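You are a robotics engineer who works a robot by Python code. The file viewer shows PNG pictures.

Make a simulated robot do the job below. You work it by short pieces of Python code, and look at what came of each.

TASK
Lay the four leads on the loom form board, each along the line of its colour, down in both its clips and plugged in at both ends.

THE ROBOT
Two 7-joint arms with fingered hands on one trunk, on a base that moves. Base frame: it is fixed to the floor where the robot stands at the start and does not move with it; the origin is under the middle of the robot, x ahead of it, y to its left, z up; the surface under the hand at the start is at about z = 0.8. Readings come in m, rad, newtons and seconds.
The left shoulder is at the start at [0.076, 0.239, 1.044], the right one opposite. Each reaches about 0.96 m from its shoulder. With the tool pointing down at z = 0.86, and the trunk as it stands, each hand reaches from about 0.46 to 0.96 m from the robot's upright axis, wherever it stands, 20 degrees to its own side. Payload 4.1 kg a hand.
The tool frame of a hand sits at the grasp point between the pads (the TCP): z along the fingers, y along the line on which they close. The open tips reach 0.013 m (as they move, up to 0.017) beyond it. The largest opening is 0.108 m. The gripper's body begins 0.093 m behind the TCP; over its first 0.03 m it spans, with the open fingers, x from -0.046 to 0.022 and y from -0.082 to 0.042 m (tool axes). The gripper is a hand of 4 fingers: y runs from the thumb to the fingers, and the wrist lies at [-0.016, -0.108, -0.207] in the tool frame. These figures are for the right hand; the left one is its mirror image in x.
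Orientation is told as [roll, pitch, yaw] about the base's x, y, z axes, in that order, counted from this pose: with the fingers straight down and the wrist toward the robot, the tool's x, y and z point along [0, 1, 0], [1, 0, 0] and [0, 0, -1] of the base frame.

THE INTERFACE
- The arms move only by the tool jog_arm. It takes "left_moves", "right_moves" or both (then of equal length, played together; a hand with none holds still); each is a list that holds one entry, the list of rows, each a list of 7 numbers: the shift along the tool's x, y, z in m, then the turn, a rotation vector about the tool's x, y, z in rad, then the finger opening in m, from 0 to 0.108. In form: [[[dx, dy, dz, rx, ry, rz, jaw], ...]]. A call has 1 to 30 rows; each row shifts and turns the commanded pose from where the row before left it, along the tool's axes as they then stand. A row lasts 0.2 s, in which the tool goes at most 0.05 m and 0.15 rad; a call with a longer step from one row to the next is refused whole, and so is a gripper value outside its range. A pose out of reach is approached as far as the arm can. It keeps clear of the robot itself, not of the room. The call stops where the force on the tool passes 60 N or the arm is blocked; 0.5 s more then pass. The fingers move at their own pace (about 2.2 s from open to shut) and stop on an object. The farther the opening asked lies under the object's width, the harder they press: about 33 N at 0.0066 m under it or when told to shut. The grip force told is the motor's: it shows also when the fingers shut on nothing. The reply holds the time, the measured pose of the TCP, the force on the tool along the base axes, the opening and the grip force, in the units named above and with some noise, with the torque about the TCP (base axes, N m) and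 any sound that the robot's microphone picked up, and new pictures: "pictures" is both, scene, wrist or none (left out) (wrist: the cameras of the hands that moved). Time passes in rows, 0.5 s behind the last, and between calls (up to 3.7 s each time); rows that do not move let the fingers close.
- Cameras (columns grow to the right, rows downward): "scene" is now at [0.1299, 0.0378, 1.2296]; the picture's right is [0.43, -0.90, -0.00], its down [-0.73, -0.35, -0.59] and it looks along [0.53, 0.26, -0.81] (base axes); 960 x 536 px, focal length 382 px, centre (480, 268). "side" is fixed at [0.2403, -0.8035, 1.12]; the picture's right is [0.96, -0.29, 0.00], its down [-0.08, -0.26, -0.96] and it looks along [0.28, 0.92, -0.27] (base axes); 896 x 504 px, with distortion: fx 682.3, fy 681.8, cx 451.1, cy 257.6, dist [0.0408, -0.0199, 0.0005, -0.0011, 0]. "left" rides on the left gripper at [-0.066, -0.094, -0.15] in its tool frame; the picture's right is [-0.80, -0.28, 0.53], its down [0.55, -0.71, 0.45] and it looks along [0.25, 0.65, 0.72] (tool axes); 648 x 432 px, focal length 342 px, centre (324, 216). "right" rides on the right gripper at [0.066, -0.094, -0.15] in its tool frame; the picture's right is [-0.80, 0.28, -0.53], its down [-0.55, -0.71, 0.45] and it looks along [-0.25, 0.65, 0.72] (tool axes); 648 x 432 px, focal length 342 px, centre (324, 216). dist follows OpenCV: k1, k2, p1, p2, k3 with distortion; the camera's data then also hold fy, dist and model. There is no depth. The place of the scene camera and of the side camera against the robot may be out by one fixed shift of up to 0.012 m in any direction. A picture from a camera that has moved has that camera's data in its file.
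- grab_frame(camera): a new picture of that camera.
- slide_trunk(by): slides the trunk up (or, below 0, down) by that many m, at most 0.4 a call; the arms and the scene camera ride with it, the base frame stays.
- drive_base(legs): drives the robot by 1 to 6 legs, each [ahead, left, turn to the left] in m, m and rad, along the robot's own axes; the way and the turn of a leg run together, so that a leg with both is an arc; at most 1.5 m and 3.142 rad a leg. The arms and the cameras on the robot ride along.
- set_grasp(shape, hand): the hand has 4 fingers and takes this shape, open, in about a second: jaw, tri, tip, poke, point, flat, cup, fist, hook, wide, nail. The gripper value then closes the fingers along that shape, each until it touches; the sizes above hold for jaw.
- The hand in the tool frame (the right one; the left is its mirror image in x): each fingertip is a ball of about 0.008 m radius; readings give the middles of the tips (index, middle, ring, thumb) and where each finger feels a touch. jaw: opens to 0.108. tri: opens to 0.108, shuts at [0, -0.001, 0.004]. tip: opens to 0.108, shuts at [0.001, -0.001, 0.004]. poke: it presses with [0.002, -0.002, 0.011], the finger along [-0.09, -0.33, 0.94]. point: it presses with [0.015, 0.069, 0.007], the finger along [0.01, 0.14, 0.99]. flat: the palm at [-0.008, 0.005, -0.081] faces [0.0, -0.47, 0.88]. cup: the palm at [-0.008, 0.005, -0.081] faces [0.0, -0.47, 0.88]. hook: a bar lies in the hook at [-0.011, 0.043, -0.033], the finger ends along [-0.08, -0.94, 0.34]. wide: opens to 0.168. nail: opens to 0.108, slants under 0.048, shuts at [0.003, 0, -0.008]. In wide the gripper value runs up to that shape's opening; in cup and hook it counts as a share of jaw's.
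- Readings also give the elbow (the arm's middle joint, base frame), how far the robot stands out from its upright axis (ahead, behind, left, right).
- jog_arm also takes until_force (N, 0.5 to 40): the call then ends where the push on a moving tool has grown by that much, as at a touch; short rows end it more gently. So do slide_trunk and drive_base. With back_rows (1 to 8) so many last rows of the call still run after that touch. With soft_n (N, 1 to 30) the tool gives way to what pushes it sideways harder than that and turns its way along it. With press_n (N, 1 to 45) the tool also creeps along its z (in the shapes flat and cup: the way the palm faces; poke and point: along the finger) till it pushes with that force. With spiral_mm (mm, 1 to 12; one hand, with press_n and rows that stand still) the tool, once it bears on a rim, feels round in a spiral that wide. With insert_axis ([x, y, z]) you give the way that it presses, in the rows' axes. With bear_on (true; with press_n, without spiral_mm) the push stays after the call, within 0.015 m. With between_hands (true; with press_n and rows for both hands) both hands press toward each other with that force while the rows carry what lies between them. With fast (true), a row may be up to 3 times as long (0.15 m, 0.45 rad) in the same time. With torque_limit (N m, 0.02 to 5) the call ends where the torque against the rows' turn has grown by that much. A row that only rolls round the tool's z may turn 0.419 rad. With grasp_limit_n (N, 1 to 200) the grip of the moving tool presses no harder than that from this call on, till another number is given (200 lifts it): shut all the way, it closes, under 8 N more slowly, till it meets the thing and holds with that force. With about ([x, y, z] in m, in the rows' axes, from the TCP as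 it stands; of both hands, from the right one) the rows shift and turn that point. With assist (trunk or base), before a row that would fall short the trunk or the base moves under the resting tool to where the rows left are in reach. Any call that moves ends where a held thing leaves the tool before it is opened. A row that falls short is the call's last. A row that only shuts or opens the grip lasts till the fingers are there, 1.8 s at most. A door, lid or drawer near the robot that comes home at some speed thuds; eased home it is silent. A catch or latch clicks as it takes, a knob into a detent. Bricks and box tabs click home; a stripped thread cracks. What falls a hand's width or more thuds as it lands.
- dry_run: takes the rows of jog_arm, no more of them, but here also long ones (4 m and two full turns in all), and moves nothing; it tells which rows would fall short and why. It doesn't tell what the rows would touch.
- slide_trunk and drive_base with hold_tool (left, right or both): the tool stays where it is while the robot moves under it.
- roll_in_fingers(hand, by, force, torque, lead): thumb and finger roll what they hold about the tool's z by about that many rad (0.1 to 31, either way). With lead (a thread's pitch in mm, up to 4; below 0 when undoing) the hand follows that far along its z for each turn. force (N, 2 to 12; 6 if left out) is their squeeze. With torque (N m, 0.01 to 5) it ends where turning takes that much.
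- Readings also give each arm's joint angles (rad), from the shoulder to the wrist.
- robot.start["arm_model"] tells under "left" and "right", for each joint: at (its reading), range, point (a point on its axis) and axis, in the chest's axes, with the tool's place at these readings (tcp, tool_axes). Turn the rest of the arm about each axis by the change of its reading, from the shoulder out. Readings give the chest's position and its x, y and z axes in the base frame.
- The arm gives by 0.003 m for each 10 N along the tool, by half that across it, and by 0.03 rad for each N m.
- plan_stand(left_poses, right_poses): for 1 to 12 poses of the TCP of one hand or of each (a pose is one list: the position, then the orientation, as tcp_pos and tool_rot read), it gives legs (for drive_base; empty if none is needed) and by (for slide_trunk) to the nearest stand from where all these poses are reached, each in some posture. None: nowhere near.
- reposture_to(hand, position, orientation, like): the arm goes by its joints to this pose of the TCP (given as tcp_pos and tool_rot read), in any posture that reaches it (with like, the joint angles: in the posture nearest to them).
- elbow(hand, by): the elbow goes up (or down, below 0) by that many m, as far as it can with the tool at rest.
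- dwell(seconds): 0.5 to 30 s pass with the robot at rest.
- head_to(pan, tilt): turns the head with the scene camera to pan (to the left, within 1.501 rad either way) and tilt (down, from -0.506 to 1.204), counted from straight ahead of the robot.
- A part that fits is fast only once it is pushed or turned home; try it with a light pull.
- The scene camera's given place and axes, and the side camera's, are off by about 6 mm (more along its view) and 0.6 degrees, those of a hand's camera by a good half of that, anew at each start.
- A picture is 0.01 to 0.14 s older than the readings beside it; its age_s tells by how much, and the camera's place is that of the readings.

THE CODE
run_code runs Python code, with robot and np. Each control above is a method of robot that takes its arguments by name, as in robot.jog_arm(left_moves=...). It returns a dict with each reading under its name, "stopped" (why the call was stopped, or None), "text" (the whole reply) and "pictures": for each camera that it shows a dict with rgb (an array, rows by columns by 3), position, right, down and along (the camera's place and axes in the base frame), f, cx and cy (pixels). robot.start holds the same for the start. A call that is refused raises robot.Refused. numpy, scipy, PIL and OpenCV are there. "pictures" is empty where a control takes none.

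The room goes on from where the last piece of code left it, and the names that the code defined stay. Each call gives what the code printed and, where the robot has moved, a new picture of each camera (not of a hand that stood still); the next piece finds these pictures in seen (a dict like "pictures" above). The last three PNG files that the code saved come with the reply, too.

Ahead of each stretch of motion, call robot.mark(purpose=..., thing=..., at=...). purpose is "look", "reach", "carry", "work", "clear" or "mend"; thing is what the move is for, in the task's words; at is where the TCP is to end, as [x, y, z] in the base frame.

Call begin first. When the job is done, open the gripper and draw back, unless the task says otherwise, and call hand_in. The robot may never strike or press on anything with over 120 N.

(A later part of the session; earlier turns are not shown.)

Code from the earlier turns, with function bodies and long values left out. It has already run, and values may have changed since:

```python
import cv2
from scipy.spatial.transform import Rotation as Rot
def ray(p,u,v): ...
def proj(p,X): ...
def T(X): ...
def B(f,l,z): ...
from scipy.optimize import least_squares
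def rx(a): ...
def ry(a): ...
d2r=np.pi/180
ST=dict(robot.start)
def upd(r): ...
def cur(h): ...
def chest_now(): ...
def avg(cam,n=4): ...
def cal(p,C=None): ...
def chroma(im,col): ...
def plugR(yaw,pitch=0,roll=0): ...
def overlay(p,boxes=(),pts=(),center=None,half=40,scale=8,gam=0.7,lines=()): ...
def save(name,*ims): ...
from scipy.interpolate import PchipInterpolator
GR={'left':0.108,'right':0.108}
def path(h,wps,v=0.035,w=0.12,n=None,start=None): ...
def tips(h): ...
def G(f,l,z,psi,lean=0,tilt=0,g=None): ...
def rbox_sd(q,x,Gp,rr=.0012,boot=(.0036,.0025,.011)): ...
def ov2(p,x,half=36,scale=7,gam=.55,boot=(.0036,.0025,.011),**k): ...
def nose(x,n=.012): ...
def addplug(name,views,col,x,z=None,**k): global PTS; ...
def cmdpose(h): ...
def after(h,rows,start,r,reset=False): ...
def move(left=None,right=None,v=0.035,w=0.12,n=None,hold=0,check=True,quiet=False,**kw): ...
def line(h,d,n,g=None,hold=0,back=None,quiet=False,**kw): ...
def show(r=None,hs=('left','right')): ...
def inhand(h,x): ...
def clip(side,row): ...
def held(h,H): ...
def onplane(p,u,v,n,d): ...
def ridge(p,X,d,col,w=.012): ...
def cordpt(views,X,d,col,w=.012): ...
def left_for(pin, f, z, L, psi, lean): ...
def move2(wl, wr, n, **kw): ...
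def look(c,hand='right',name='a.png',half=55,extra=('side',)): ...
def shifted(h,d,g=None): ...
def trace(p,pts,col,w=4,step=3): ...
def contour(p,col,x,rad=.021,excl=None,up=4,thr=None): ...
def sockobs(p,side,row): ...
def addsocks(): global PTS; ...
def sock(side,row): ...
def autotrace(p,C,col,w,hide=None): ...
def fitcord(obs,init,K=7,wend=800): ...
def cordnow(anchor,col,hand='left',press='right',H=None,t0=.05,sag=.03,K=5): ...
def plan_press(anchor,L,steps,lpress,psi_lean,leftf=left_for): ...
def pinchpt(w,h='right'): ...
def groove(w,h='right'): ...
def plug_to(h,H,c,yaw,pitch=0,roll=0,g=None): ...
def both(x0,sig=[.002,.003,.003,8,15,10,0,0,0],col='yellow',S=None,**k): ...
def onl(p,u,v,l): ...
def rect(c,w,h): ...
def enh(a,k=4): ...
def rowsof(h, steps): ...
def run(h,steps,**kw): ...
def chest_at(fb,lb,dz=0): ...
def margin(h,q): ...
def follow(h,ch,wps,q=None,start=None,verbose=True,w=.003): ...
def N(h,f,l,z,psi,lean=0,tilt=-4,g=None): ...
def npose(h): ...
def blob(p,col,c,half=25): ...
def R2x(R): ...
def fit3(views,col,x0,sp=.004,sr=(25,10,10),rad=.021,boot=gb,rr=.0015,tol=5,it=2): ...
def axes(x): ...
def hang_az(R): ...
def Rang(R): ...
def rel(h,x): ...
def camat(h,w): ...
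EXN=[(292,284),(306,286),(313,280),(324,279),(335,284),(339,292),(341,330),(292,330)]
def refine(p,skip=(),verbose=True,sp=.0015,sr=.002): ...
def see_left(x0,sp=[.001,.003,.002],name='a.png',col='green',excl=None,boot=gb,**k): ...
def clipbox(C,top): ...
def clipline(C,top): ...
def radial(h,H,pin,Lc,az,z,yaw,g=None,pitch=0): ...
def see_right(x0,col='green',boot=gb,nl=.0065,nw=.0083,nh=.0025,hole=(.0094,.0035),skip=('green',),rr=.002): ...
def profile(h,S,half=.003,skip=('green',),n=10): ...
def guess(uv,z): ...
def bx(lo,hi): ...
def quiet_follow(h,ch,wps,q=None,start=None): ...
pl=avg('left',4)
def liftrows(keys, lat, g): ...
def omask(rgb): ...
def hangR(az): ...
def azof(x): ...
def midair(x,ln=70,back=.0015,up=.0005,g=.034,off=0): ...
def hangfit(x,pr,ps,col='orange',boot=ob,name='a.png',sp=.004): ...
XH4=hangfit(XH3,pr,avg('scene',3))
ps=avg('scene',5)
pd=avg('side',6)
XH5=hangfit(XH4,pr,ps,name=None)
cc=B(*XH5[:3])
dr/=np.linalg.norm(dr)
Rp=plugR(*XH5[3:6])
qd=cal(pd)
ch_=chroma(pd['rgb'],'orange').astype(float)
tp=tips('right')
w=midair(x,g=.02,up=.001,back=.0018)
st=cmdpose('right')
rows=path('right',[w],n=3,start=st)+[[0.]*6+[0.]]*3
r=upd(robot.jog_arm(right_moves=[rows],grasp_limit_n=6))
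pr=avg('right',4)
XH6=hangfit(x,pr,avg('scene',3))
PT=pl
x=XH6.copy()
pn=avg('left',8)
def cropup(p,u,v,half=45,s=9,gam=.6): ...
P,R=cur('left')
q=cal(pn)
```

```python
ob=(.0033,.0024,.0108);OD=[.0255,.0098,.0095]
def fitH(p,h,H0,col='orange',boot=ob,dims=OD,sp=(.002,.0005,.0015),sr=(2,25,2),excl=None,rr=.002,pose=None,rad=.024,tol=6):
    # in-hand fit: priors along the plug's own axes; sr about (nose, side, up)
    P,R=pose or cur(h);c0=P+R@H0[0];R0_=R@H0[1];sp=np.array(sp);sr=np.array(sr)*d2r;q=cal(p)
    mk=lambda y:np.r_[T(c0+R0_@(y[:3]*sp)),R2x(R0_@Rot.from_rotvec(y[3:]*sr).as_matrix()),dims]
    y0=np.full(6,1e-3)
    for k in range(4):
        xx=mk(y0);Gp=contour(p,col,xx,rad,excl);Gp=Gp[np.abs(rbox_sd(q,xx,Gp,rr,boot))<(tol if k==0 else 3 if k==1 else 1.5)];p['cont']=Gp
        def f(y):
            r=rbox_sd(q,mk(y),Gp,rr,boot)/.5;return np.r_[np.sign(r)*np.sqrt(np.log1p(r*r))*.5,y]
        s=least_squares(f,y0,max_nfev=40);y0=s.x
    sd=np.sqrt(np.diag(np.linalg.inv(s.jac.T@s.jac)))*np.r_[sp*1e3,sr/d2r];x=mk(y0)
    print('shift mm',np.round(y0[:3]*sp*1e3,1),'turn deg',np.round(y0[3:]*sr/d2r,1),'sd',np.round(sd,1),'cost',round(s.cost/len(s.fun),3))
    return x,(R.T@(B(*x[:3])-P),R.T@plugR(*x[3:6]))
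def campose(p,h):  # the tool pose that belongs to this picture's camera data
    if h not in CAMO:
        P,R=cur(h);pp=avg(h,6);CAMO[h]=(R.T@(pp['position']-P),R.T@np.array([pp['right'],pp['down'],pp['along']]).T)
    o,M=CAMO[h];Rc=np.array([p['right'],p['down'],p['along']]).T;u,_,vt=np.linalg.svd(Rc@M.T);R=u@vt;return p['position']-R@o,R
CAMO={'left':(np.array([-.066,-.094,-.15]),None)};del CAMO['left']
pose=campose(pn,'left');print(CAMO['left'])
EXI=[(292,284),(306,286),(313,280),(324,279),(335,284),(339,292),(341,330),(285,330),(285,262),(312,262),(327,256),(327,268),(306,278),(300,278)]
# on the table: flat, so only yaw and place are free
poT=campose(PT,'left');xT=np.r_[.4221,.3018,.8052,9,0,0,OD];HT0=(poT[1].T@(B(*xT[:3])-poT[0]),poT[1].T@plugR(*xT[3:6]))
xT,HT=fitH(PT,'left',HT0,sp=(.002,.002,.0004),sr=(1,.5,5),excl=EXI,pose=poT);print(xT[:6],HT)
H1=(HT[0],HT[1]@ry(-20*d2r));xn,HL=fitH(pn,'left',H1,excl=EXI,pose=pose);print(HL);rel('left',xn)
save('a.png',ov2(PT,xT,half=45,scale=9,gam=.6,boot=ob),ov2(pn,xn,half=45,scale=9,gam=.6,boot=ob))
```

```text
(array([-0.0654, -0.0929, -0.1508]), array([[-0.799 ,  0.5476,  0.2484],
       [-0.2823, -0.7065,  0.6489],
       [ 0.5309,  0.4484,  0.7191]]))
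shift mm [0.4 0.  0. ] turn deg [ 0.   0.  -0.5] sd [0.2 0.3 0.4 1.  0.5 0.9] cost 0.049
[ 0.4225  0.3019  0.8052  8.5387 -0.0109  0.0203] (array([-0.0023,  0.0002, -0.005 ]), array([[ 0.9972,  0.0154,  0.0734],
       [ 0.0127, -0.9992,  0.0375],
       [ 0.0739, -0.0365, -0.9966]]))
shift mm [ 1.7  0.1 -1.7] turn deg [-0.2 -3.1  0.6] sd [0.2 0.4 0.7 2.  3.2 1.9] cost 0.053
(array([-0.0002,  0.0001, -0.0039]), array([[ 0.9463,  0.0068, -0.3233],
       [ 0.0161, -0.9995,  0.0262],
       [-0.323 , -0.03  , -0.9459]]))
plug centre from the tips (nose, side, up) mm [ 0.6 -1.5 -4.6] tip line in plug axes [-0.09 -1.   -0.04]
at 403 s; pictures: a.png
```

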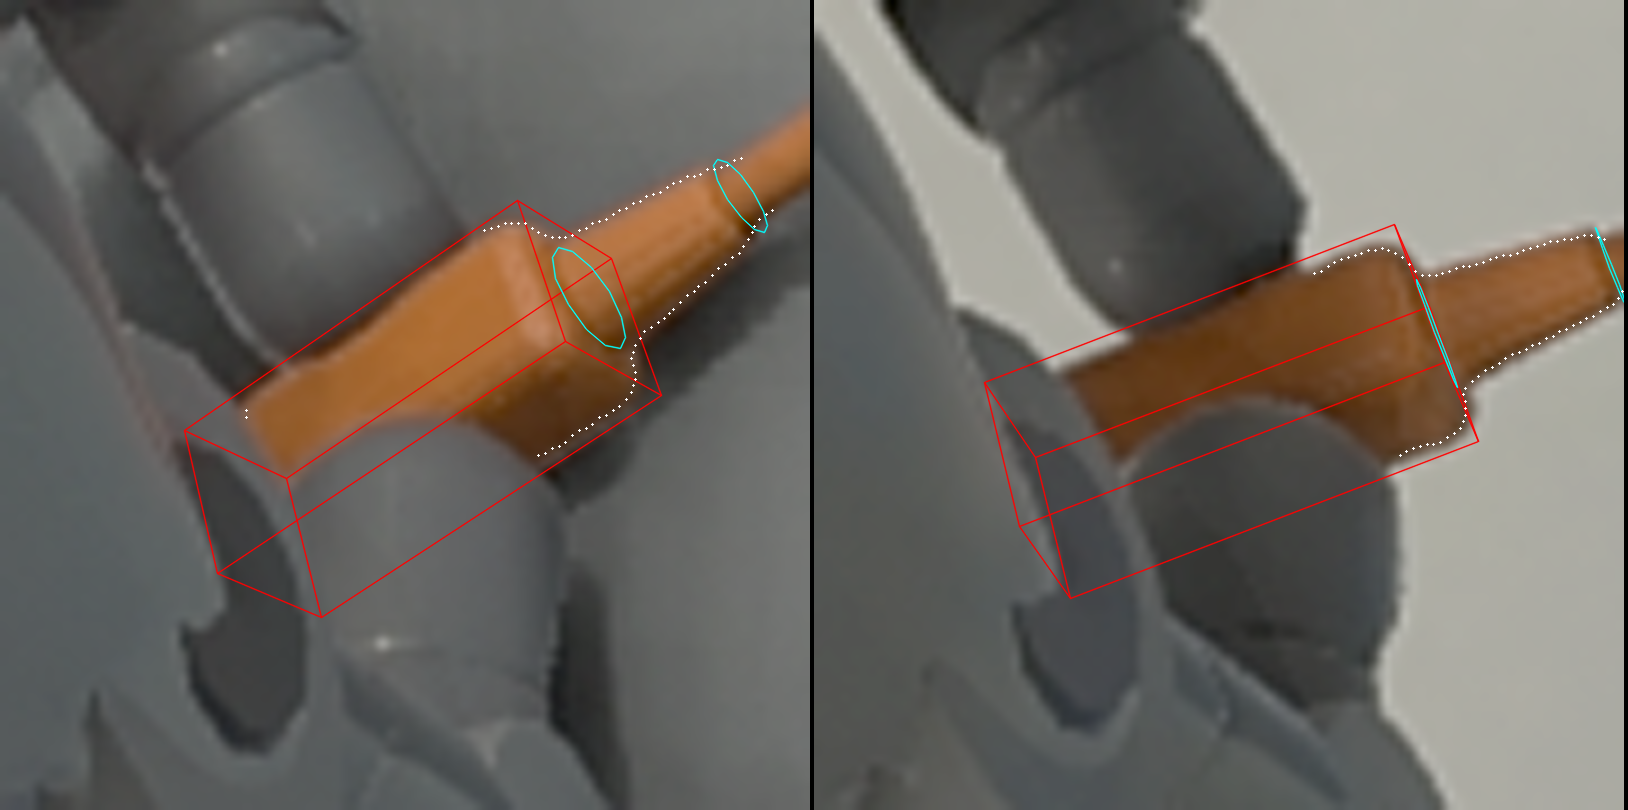

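```python
HR=inhand('right',XH6);print(HR,held('left',HL),held('right',HR))
bl=held('left',HL)[1];br=held('right',HR)[1];print('chord',np.linalg.norm(bl-br))
def bootof(w,H): return T(w[0]+w[1]@(H[0]-H[1][:,0]*.0235))
wl=[N('left',.385,.04,1.345,-35,42,6,0.),N('left',.37,.04,1.24,-25,42,3,0.),N('left',.355,.038,1.09,-12,40,-2,0.),N('left',.350,.035,.945,-1,38,-6,0.)]
wr=[G(.365,-.125,.93,-32,48,0,0.),G(.36,-.27,.94,-20,22,0,0.),G(.355,-.385,.95,-8,-5,0,0.),G(.35,-.433,.955,0,-22,0,0.)]
for a,b in zip(wl,wr): print(round(np.linalg.norm(bootof(a,HL)-bootof(b,HR)),3),np.round(T(b[1]@HR[1][:,0]),2),np.round((bootof(b,HR)-bootof(a,HL))/.42,2))
ch=chest_now();q=follow('left',ch,wl+[N('left',.35,.045,.84,0,15,-8),N('left',.35,.066,.834,0,15,-8)]);q=follow('right',ch,wr+[G(.35,-.40,.90,0,-25,0)])
```

```text
(array([0.0004, 0.0011, 0.0043]), array([[-0.9043,  0.0669, -0.4216],
       [ 0.0157,  0.9922,  0.1236],
       [ 0.4265,  0.1052, -0.8983]])) (array([0.395 , 0.0441, 1.398 ]), array([0.3895, 0.0338, 1.3776])) (array([0.3733, 0.0115, 0.9251]), array([0.3712, 0.0107, 0.9485]))
chord 0.4301551915817803
0.4 [-0.11 -0.27 -0.96] [-0.03 -0.36 -0.88]
0.387 [-0.19 -0.65 -0.73] [-0.01 -0.68 -0.62]
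0.408 [-0.09 -0.94 -0.34] [ 0.01 -0.93 -0.26]
0.436 [ 0.05 -1.   -0.05] [ 0.   -1.04  0.08]
[0.389 0.045 1.34 ] err 0.0000 marg 0.24 q [ 1.6   0.9  -1.14  2.27  0.78 -1.72  0.76] elb [0.19 0.36 1.41] {}
[0.373 0.045 1.235] err 0.0000 marg 0.11 q [ 1.49  0.78 -1.31  2.29  0.65 -1.89  0.97] elb [0.21 0.33 1.36] {}
[0.357 0.044 1.085] err 0.0000 marg 0.03 q [ 1.34  0.62 -1.51  2.16  0.57 -1.98  1.24] elb [0.22 0.3  1.28] {}
[0.35  0.041 0.94 ] err 0.0000 marg 0.04 q [ 1.16  0.48 -1.61  1.88  0.51 -1.91  1.39] elb [0.21 0.26 1.19] {}
[0.35  0.048 0.833] err 0.0000 marg 0.23 q [ 0.94  0.59 -1.57  1.81  0.36 -1.47  1.54] elb [0.16 0.33 1.13] {'Lblk': 0.022}
[0.35  0.069 0.827] err 0.0000 marg 0.57 q [ 0.92  0.63 -1.57  1.82  0.34 -1.43  1.54] elb [0.15 0.34 1.14] {'Lblk': 0.001, 'div': 0.036}
[ 0.363 -0.127  0.933] err 0.0000 marg 0.53 q [ 0.22  0.45 -0.83  1.98 -0.34 -1.08  2.01] elb [-0.05 -0.43  0.97] {}
[ 0.359 -0.271  0.944] err 0.0000 marg 0.37 q [ 0.37  0.88 -0.82  2.14  0.16 -1.21  1.66] elb [-0.01 -0.56  1.08] {}
[ 0.355 -0.385  0.954] err 0.0000 marg 0.36 q [ 0.49  1.12 -0.92  2.14  0.32 -1.28  1.29] elb [-0.   -0.61  1.17] {}
[ 0.35  -0.432  0.959] err 0.0000 marg 0.37 q [ 0.54  1.18 -1.02  2.13  0.23 -1.33  1.1 ] elb [-0.   -0.62  1.19] {}
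[ 0.35  -0.398  0.904] err 0.0000 marg 0.43 q [ 0.53  1.03 -1.12  2.03  0.09 -1.39  1.12] elb [ 0.02 -0.59  1.14] {}
at 403 s; pictures: none, as the robot has not moved
```

```python
wl=[N('left',.385,.04,1.345,-38,38,6,0.),N('left',.37,.04,1.24,-30,32,2,0.),N('left',.355,.038,1.09,-17,29,-3,0.),N('left',.350,.035,.925,-2,33,-7,0.)]
wr=[G(.365,-.135,.93,-32,48,0,0.),G(.36,-.28,.94,-20,22,0,0.),G(.355,-.385,.95,-8,-5,0,0.),G(.35,-.4225,.945,0,-22,0,0.)]
for a,b in zip(wl,wr): print(round(np.linalg.norm(bootof(a,HL)-bootof(b,HR)),3))
follow('left',ch,wl)
def chordcheck(wl,wr,n):
    out=[]
    for h,wps,H in(('left',wl,HL),('right',wr,HR)):
        P,R=cmdpose(h);Ps=[P]+[x[0] for x in wps];Q=[Rot.from_matrix(r).as_quat() for r in [R]+[x[1] for x in wps]]
        for i in range(1,len(Q)):
            if Q[i]@Q[i-1]<0: Q[i]=-Q[i]
        t=np.r_[0,np.cumsum(n)];sp=PchipInterpolator(t,np.c_[np.array(Ps),np.array(Q)])
        out.append(np.array([bootof((y[:3],Rot.from_quat(y[3:7]).as_matrix()),H) for y in sp(np.arange(1,t[-1]+1))]))
    return np.round(np.linalg.norm(out[0]-out[1],axis=1),3)
print(chordcheck(wl,wr,[7,5,5,7]))
```

```text
0.404
0.394
0.405
0.425
[0.39  0.044 1.34 ] err 0.0000 marg 0.24 q [ 1.57  0.94 -1.09  2.27  0.83 -1.63  0.73] elb [0.19 0.37 1.41] {}
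[0.373 0.044 1.234] err 0.0000 marg 0.20 q [ 1.43  0.87 -1.19  2.31  0.74 -1.71  0.93] elb [0.2  0.37 1.35] {}
[0.357 0.043 1.084] err 0.0000 marg 0.20 q [ 1.24  0.72 -1.38  2.22  0.56 -1.81  1.18] elb [0.21 0.34 1.26] {}
[0.35  0.04  0.919] err 0.0000 marg 0.16 q [ 1.07  0.5  -1.55  1.87  0.45 -1.84  1.36] elb [0.19 0.28 1.16] {}
[0.429 0.426 0.422 0.417 0.411 0.407 0.404 0.401 0.397 0.395 0.394 0.394 0.394 0.396 0.399 0.403 0.405 0.406 0.408 0.412 0.415 0.419 0.422 0.425]
at 403 s; pictures: none, as the robot has not moved
```

```python
S=sock(1,2);print(S)
robot.mark(purpose='carry',thing='orange lead',at=list(map(float,B(S[0],.043,.83))))
r=move2(wl,wr,[7,5,5,7],hold=1);print(r.get('left_touch'),r.get('right_touch'))
pn=avg('left',6);pose=campose(pn,'left')
best=[]
for dp in(0,20,35):
    H1=(HL[0]+[-.0015*dp/23,0,-.0005],HL[1]@ry(dp*d2r));best.append(fitH(pn,'left',H1,excl=EXI,pose=pose,tol=8))
    print(best[-1][0][:6],np.degrees(np.arcsin(best[-1][1][1][2,0])))
xn,Hn=best[1];rel('left',xn)
pd=avg('side',4)
save('a.png',ov2(pn,xn,half=50,scale=8,gam=.6,boot=ob),ov2(pd,xn,half=30,scale=13,gam=.6,boot=ob))
```

```text
[0.3494 0.0788 0.8301]
{'left_touch': [[-0.0037, 0.0046, -0.0076], None, None, [-0.0023, -0.0056, -0.008]], 'right_touch': [[0.0013, 0.0064, 0.0041], None, None, [0.0007, -0.0044, 0.0034]]}
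left G [0.3504 0.0433 0.9132] [-1.9 33.2 -7.1] F [-0.7 -0.2  0. ] w 0.0056 gf 3.0 q [ 1.08  0.5  -1.57  1.88  0.45 -1.84  1.38] elb [0.2  0.28 1.17]
right G [ 0.3507 -0.4225  0.9449] [ -0.3 -21.9   0.2] F [ 0.5  0.2 -0.3] w 0.0045 gf 6.0 q [ 0.55  1.16 -1.06  2.14  0.2  -1.35  1.13] elb [ 0.   -0.62  1.19]
[[-0.0037, 0.0046, -0.0076], None, None, [-0.0023, -0.0056, -0.008]] [[0.0013, 0.0064, 0.0041], None, None, [0.0007, -0.0044, 0.0034]]
shift mm [-0.2 -0.1 -0.5] turn deg [-0.2  5.9  0.6] sd [0.2 0.4 0.8 2.  3.2 1.9] cost 0.092
[ 0.3502  0.0393  0.9194 81.6086 45.9246  6.9572] -12.930224778530954
shift mm [ 1.2  0.  -1. ] turn deg [-0.3 -8.7  0.2] sd [0.3 0.4 0.7 1.9 3.2 1.9] cost 0.082
[ 0.3501  0.0395  0.919  81.9683 40.5135  6.6999] -7.5184579374633485
shift mm [ 2.3 -0.1  0. ] turn deg [ -0.3 -28.    0.1] sd [0.5 0.4 0.7 2.  3.2 1.9] cost 0.105
[ 0.3502  0.0393  0.9193 81.1904 44.8328  7.2477] -11.87261664203472
plug centre from the tips (nose, side, up) mm [ 1.5 -0.9 -5.3] tip line in plug axes [-0.08 -1.   -0.06]
at 409 s; pictures: scene, right, left, side, a.png
```

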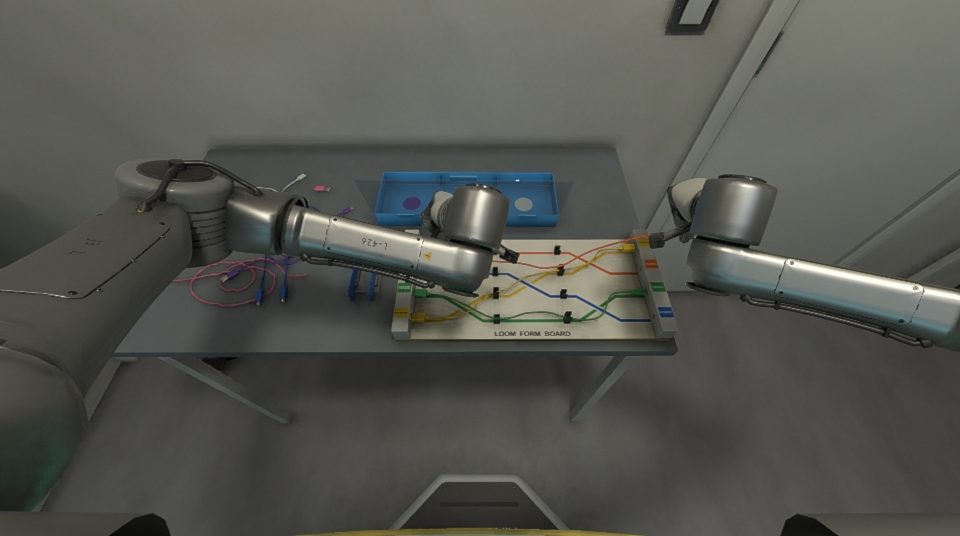

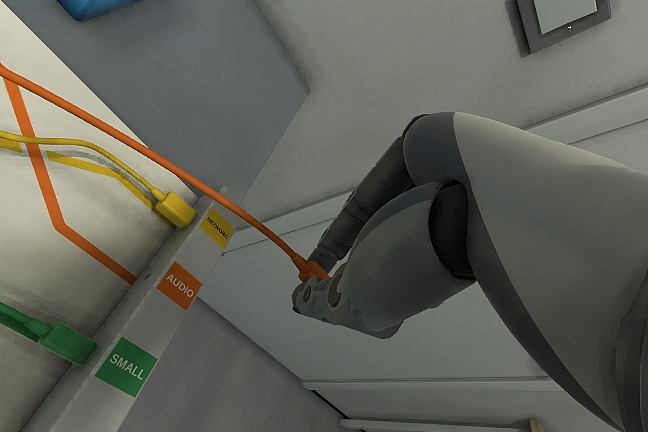

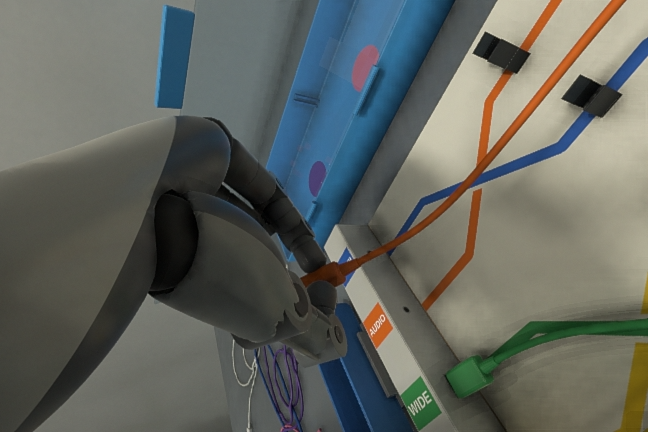

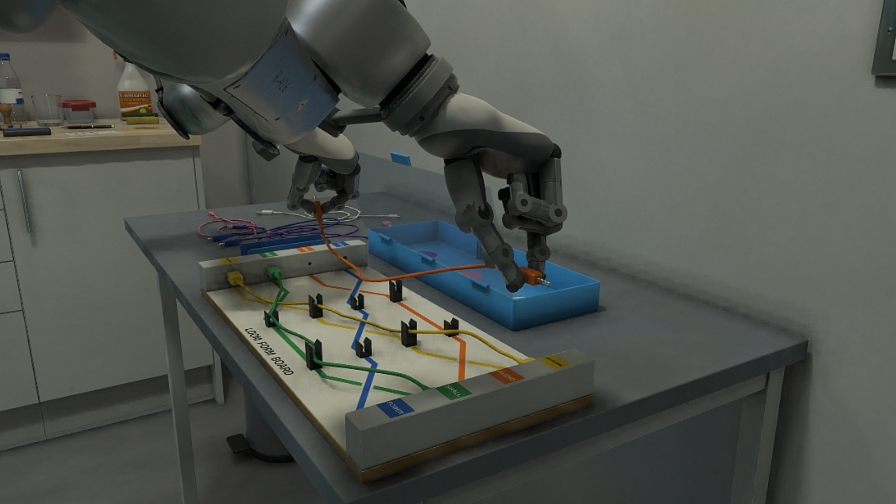

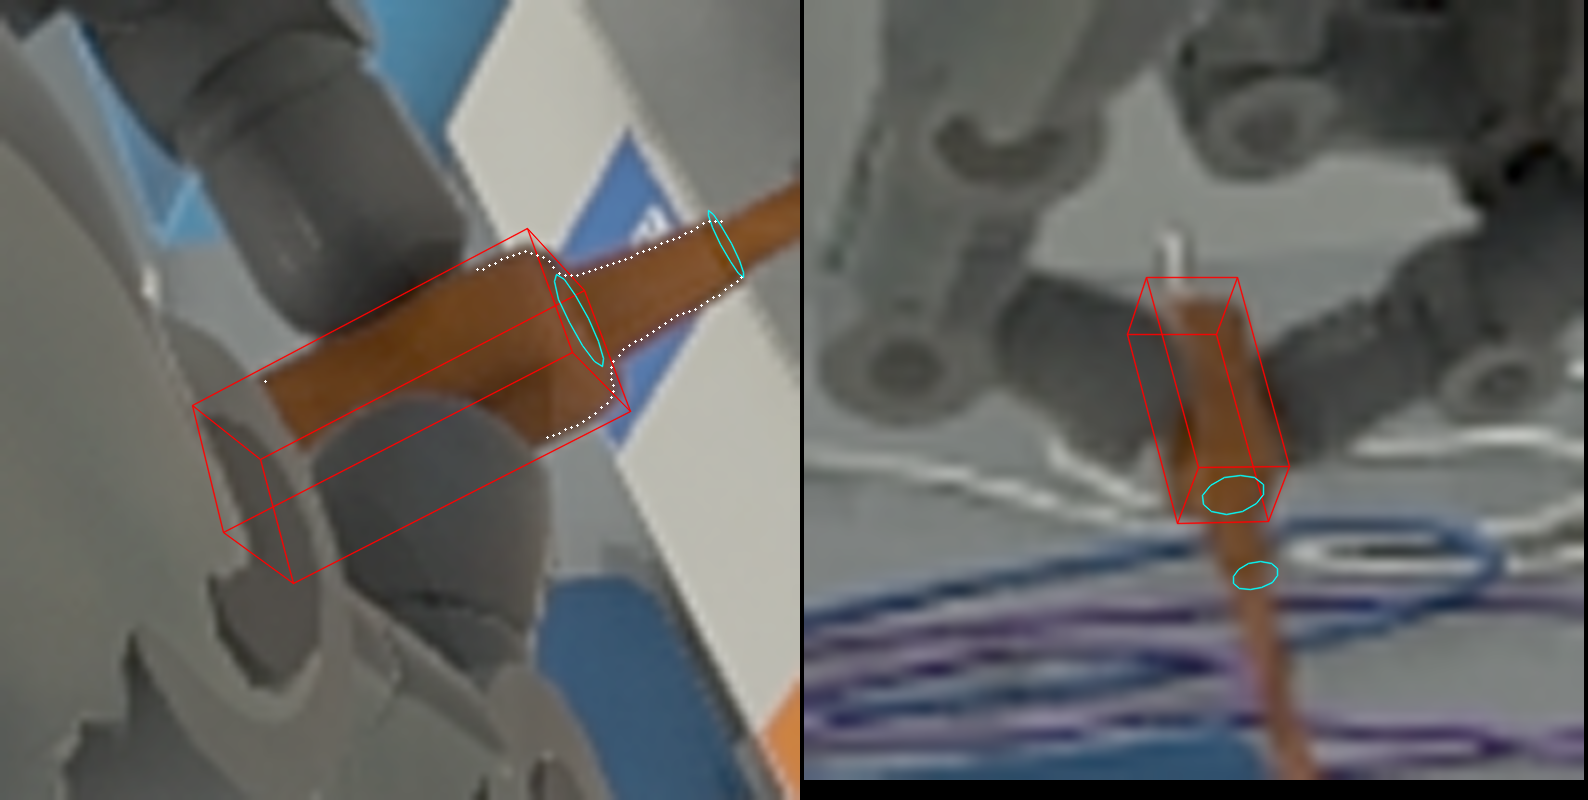

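```python
robot.mark(purpose='work',thing='orange lead',at=list(map(float,B(.35,-.445,.94))))
r=run('right',[((0,-.003,-.002),0.)]*3+[((0,-.0012,-.0003),0.)]*14,until_force=1.0);print(r.get('left_touch'),r.get('right_touch'),T(ST['left_wrist_force']))
pn=avg('left',6);pose=campose(pn,'left');best=[]
for dp in(0,15,30):
    H1=(Hn[0]+[-.0015*dp/23,0,-.0003],Hn[1]@ry(dp*d2r));x1,H1=fitH(pn,'left',H1,excl=EXI,pose=pose,tol=8);x1,H1=fitH(pn,'left',H1,excl=EXI,pose=pose,tol=3);best.append((x1,H1))
    print(x1[:6],np.degrees(np.arcsin(H1[1][2,0])))
xn,Hn2=best[1];rel('left',xn);pd=avg('side',4)
save('a.png',ov2(pn,xn,half=50,scale=8,gam=.6,boot=ob),ov2(pd,xn,half=30,scale=13,gam=.6,boot=ob))
```

```text
{'left_touch': [[-0.0023, 0.0048, -0.0082], None, None, [-0.0018, -0.0059, -0.0078]], 'right_touch': [[0.0015, 0.0062, 0.0045], None, None, [0.0011, -0.0055, 0.0032]]}
right G [ 0.3501 -0.4482  0.9354] [ -0.3 -21.8   0.2] F [-0.2  0.9  0.5] w 0.0045 gf 6.6 q [ 0.51  1.2  -1.04  2.1   0.19 -1.27  1.12] elb [-0.01 -0.62  1.19]
[[-0.0023, 0.0048, -0.0082], None, None, [-0.0018, -0.0059, -0.0078]] [[0.0015, 0.0062, 0.0045], None, None, [0.0011, -0.0055, 0.0032]] [-0.2276 -0.4563 -0.7   ]
shift mm [-1.4 -0.1 -0.3] turn deg [ 0.1 16.4  0.3] sd [0.3 0.4 0.7 1.9 2.4 1.8] cost 0.055
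shift mm [ 0.  -0.1 -0.1] turn deg [0.  0.1 0. ] sd [0.4 0.4 0.6 1.9 2.4 1.8] cost 0.048
[ 0.35    0.0382  0.9181 84.3572 24.2011  5.5231] 8.89556796930699
shift mm [-0.3 -0.  -0.5] turn deg [0.  1.7 0.1] sd [0.4 0.4 0.6 1.9 2.4 1.8] cost 0.049
shift mm [ 0.1 -0.1 -0.1] turn deg [ 0. -0.  0.] sd [0.4 0.4 0.6 1.9 2.4 1.8] cost 0.048
[ 0.3499  0.0381  0.9182 84.1804 23.9375  5.5846] 9.147191280179431
shift mm [ 0.6 -0.  -0.2] turn deg [  0.  -13.   -0.1] sd [0.6 0.4 0.5 1.9 2.4 1.8] cost 0.057
shift mm [ 0.1 -0.1 -0.1] turn deg [ 0.  -0.1  0.1] sd [0.5 0.4 0.6 1.9 2.4 1.8] cost 0.055
[ 0.3499  0.0381  0.9181 84.0943 23.7377  5.6386] 9.340885698574835
plug centre from the tips (nose, side, up) mm [ 1.8 -1.1 -5. ] tip line in plug axes [-0.06 -1.   -0.08]
at 413 s; pictures: scene, right, side, a.png
```

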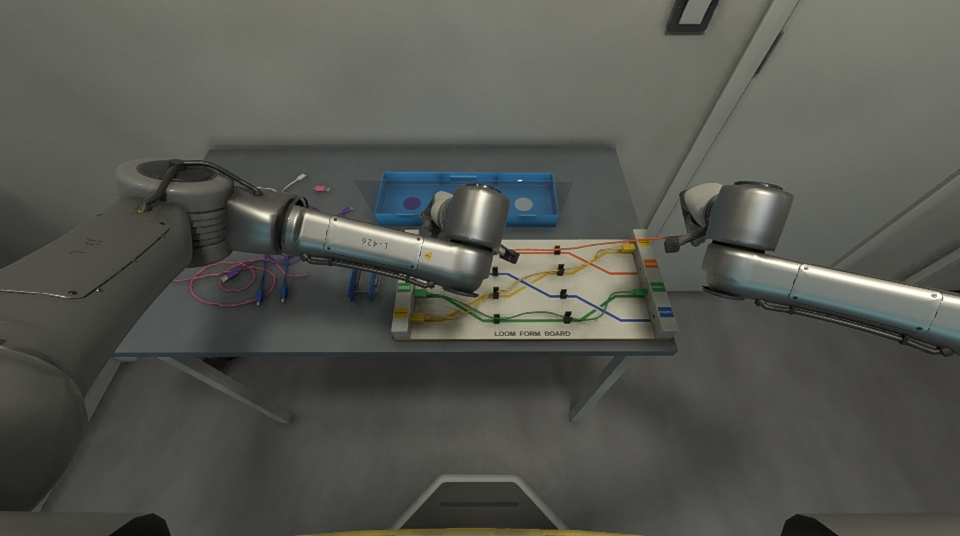

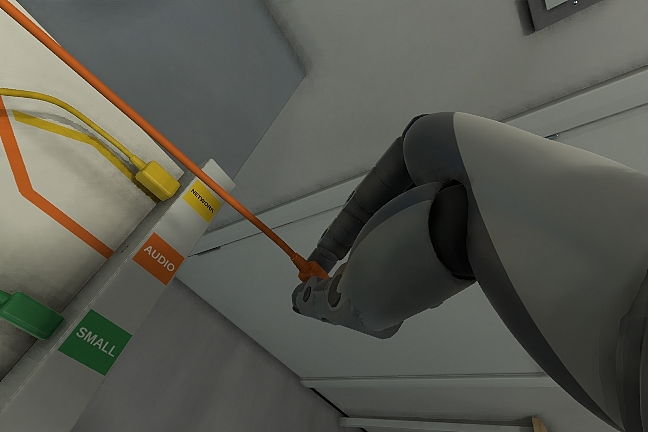

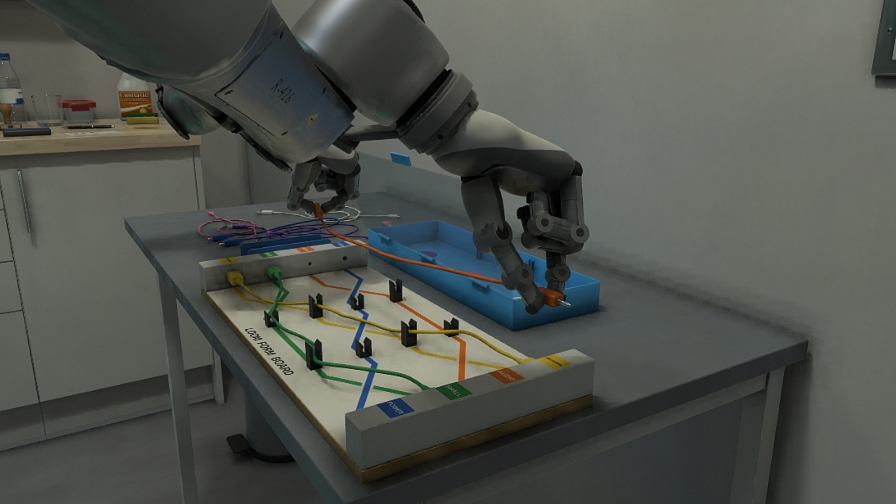

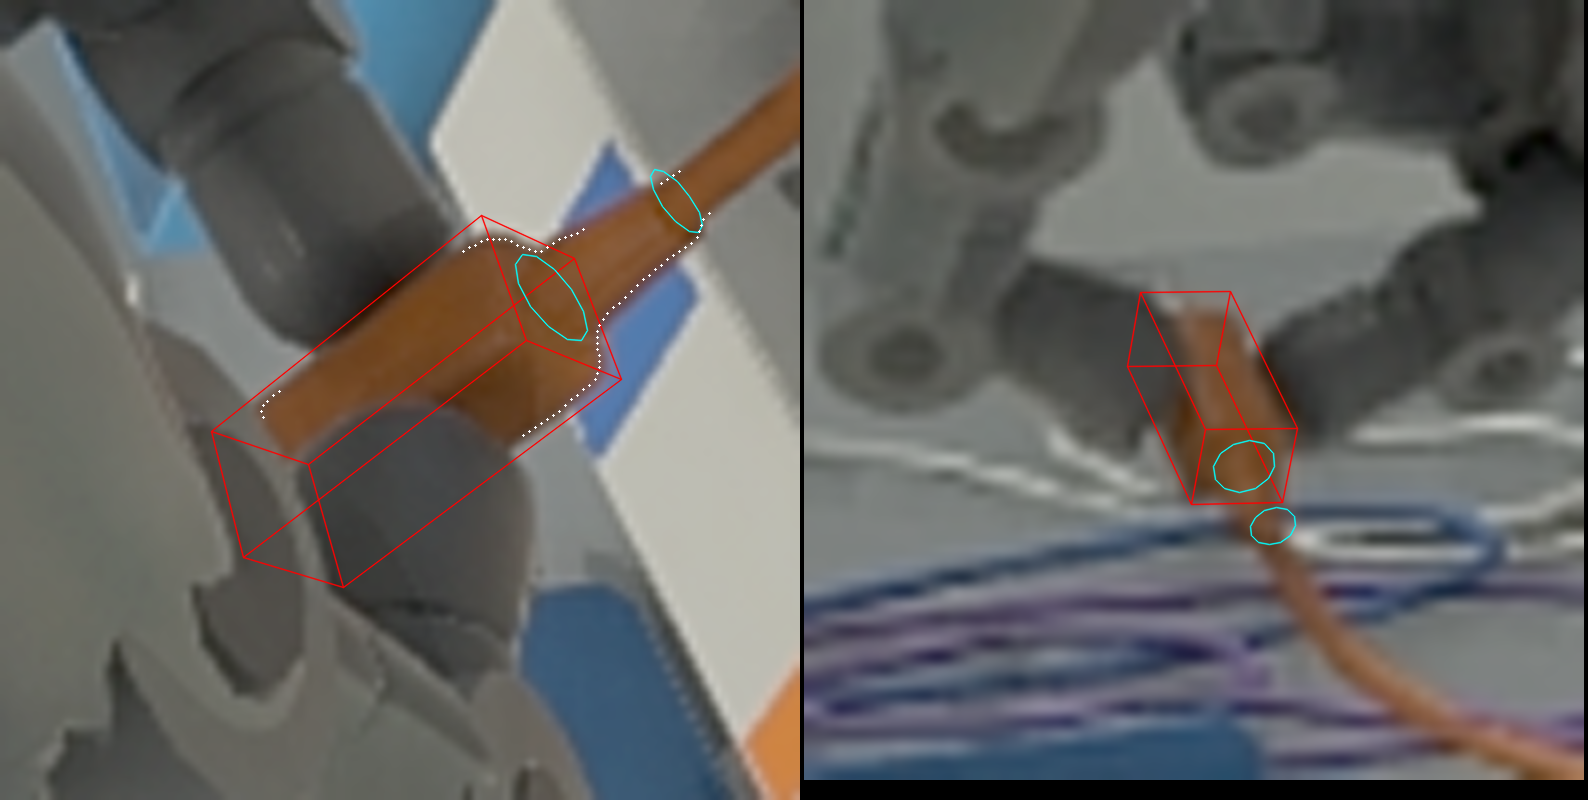

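```python
HL=Hn2;PIN=.0145
c=[S[0],S[1]-.008-PIN-.01275,S[2]+.0005]
w=plug_to('left',HL,c,91.5,0,5,0.);w0=plug_to('left',HL,[c[0],c[1]-.003,.865],89,10,5,0.)
wr=[G(.35,-.425,.932,0,-22,0,0.),G(.35,-.420,.928,0,-22,0,0.)]
print(chordcheck([w0,w],wr,[5,6]));follow('left',chest_now(),[w0,w])
robot.mark(purpose='carry',thing='orange lead',at=list(map(float,w[0])))
r=move2([w0,w],wr,[5,6],hold=1,grasp_limit_n=5);print(r.get('left_touch'),r.get('right_touch'))
pn=refine(avg('left',6),skip=('orange','green'));pose=campose(pn,'left');x1,H1=fitH(pn,'left',HL,excl=EXI,pose=pose,tol=6);print(x1[:6],nose(x1,PIN),pn.get('shift'))
pd=avg('side',6)
save('a.png',ov2(pn,x1,half=60,scale=7,gam=.6,boot=ob,pts=[B(*S),B(*nose(x1,PIN))]),ov2(pd,x1,half=26,scale=16,gam=.6,boot=ob,pts=[B(*S),B(*nose(x1,PIN))]))
```

```text
[0.436 0.432 0.428 0.426 0.425 0.425 0.425 0.426 0.426 0.427 0.428]
[0.349 0.043 0.863] err 0.0000 marg 0.28 q [ 0.95  0.57 -1.53  1.85  0.37 -1.61  1.49] elb [0.17 0.31 1.14] {'Lblk': 0.029}
[0.349 0.046 0.828] err 0.0000 marg 0.49 q [ 0.86  0.61 -1.49  1.82  0.31 -1.42  1.57] elb [0.14 0.34 1.12] {'Lblk': 0.022}
{'left_touch': [[-0.0029, 0.0044, -0.0079], None, None, [-0.002, -0.0065, -0.0076]], 'right_touch': [[0.0009, 0.0066, 0.0034], None, None, [0.0006, -0.0036, 0.0042]]}
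left G [0.3481 0.0458 0.8211] [ 1.9  9.2 -7.6] F [ 0.   0.4 -0.2] w 0.0059 gf 5.2 q [ 0.85  0.61 -1.48  1.83  0.3  -1.43  1.57] elb [0.14 0.34 1.11]
right G [ 0.3495 -0.4196  0.9271] [  0.2 -21.7   0.1] F [ 0.3 -0.4  0.4] w 0.0045 gf 5.3 q [ 0.54  1.14 -1.08  2.11  0.17 -1.32  1.14] elb [ 0.   -0.61  1.18]
[[-0.0029, 0.0044, -0.0079], None, None, [-0.002, -0.0065, -0.0076]] [[0.0009, 0.0066, 0.0034], None, None, [0.0006, -0.0036, 0.0042]]
left lines 9 [('blue', 1)] shift mm [-0.4  0.3 -0.3] sd [0.9 1.4 1.4] cost 0.019
shift mm [-0.  -0.1  0.9] turn deg [  0.  -10.8  -0.3] sd [0.4 0.5 0.8 2.  3.5 2. ] cost 0.045
[ 0.3477  0.0434  0.8291 90.0205 10.6766  5.3842] [0.3477 0.0702 0.8342] [-0.0004  0.0003 -0.0003]
at 416 s; pictures: scene, right, left, side, a.png
```

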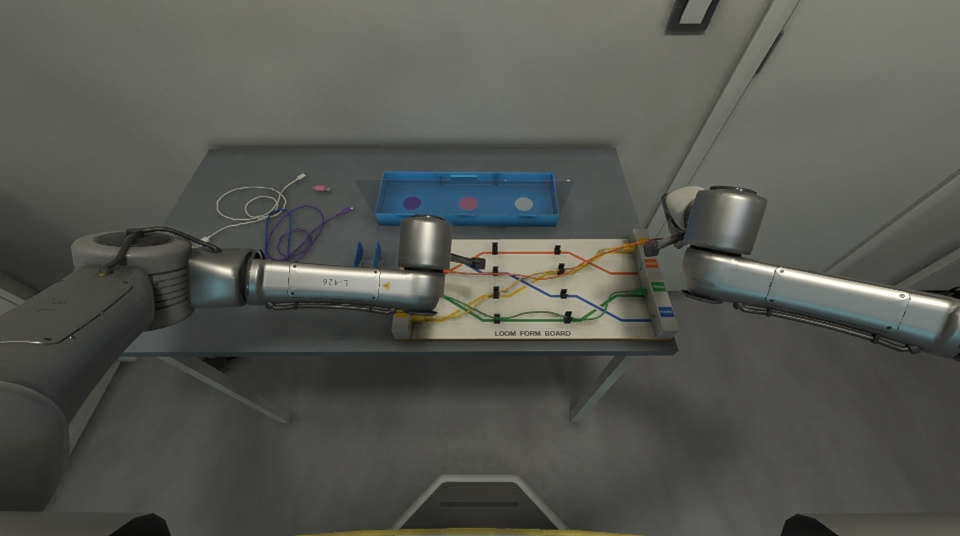

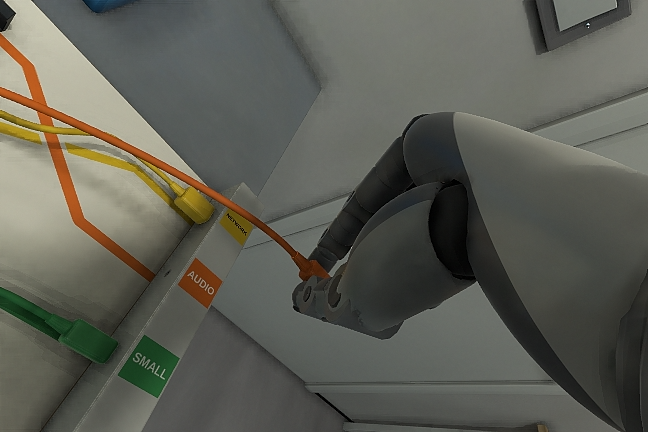

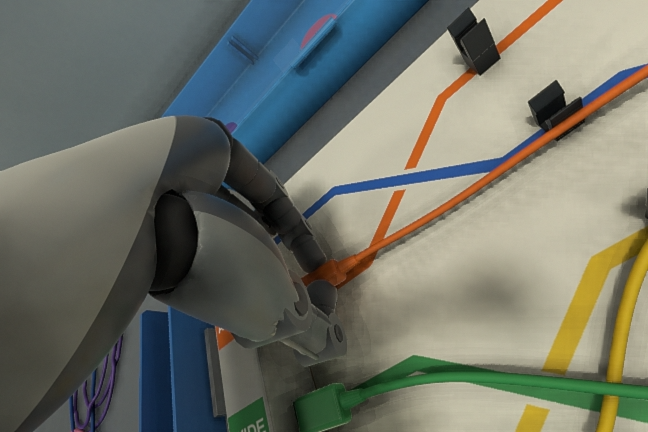

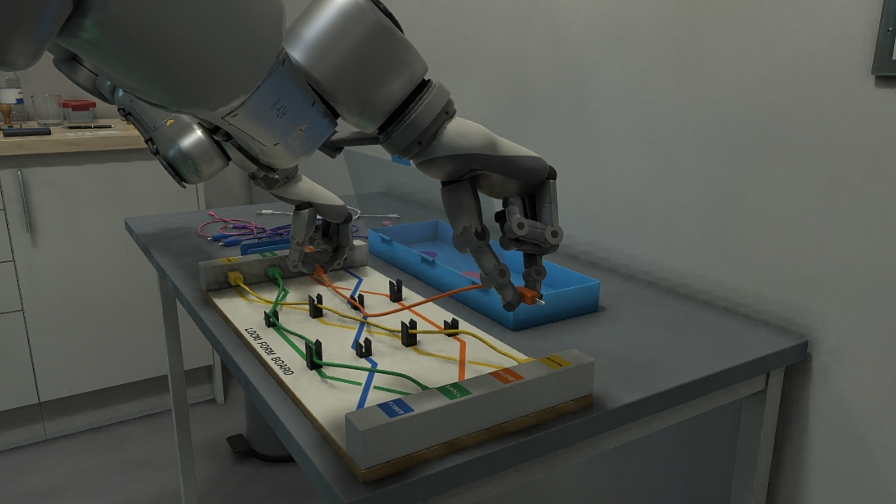

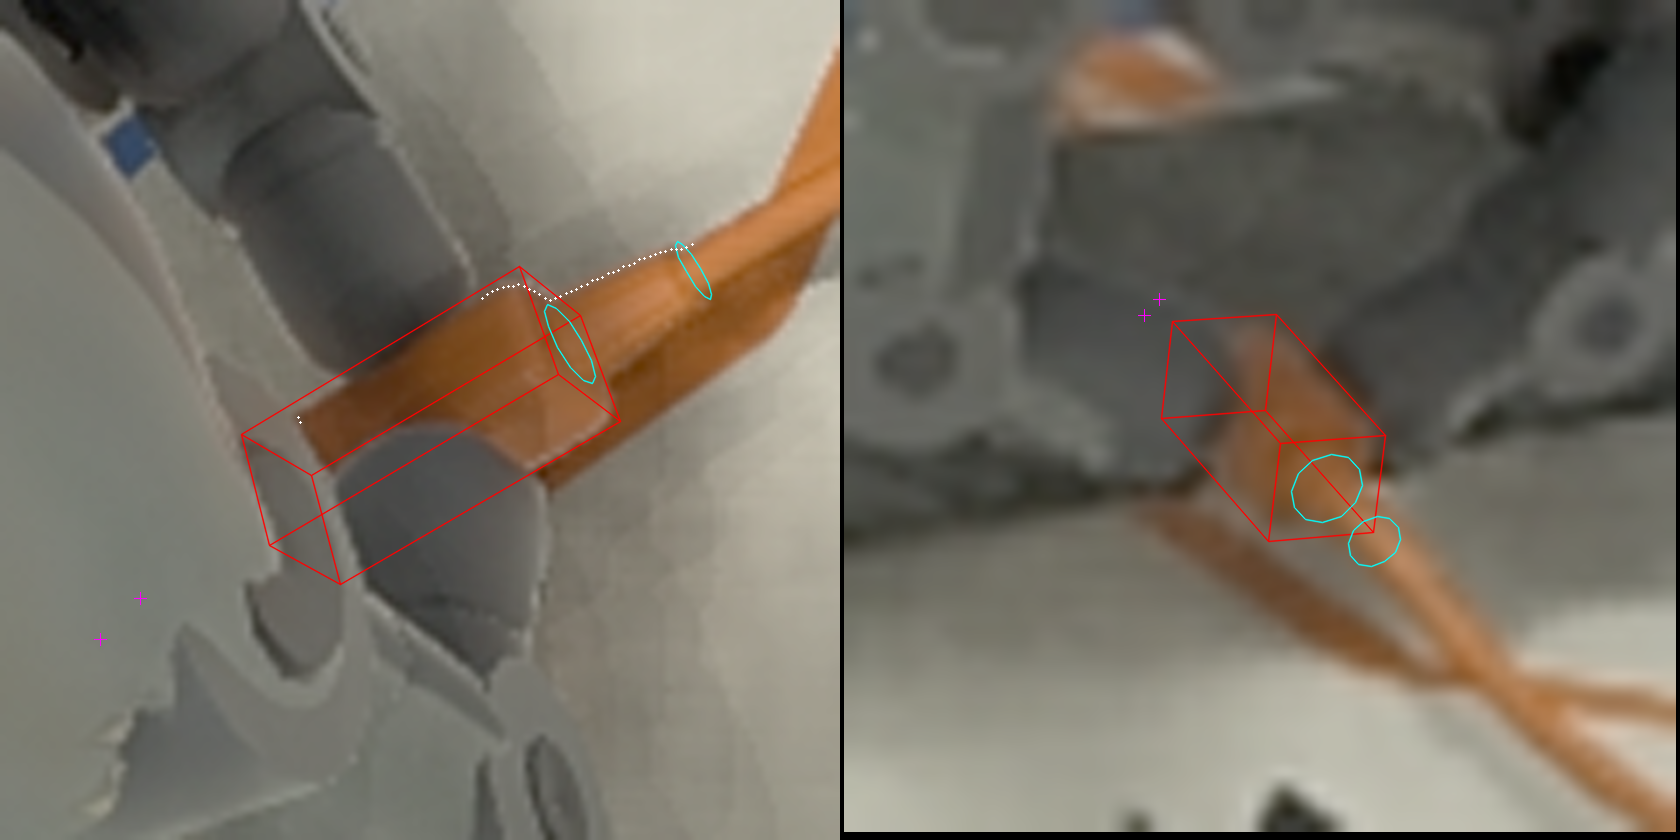

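```python
g=robot.grab_frame(camera='side');print([k for k in g]);print(g['text'][:600])
pn=refine(avg('left',10),skip=('orange','green'));pd=avg('side',12)
save('a.png',cropup(pn,335,268,half=36,s=13,gam=.55),cropup(pd,318,270,half=18,s=26,gam=.5))
```

```text
['stopped', 'text', 'taken', 'pictures']
taken
left lines 10 [('blue', 1)] shift mm [-0.4  0.3 -0.3] sd [0.9 1.4 1.4] cost 0.017
at 416 s; pictures: a.png
```

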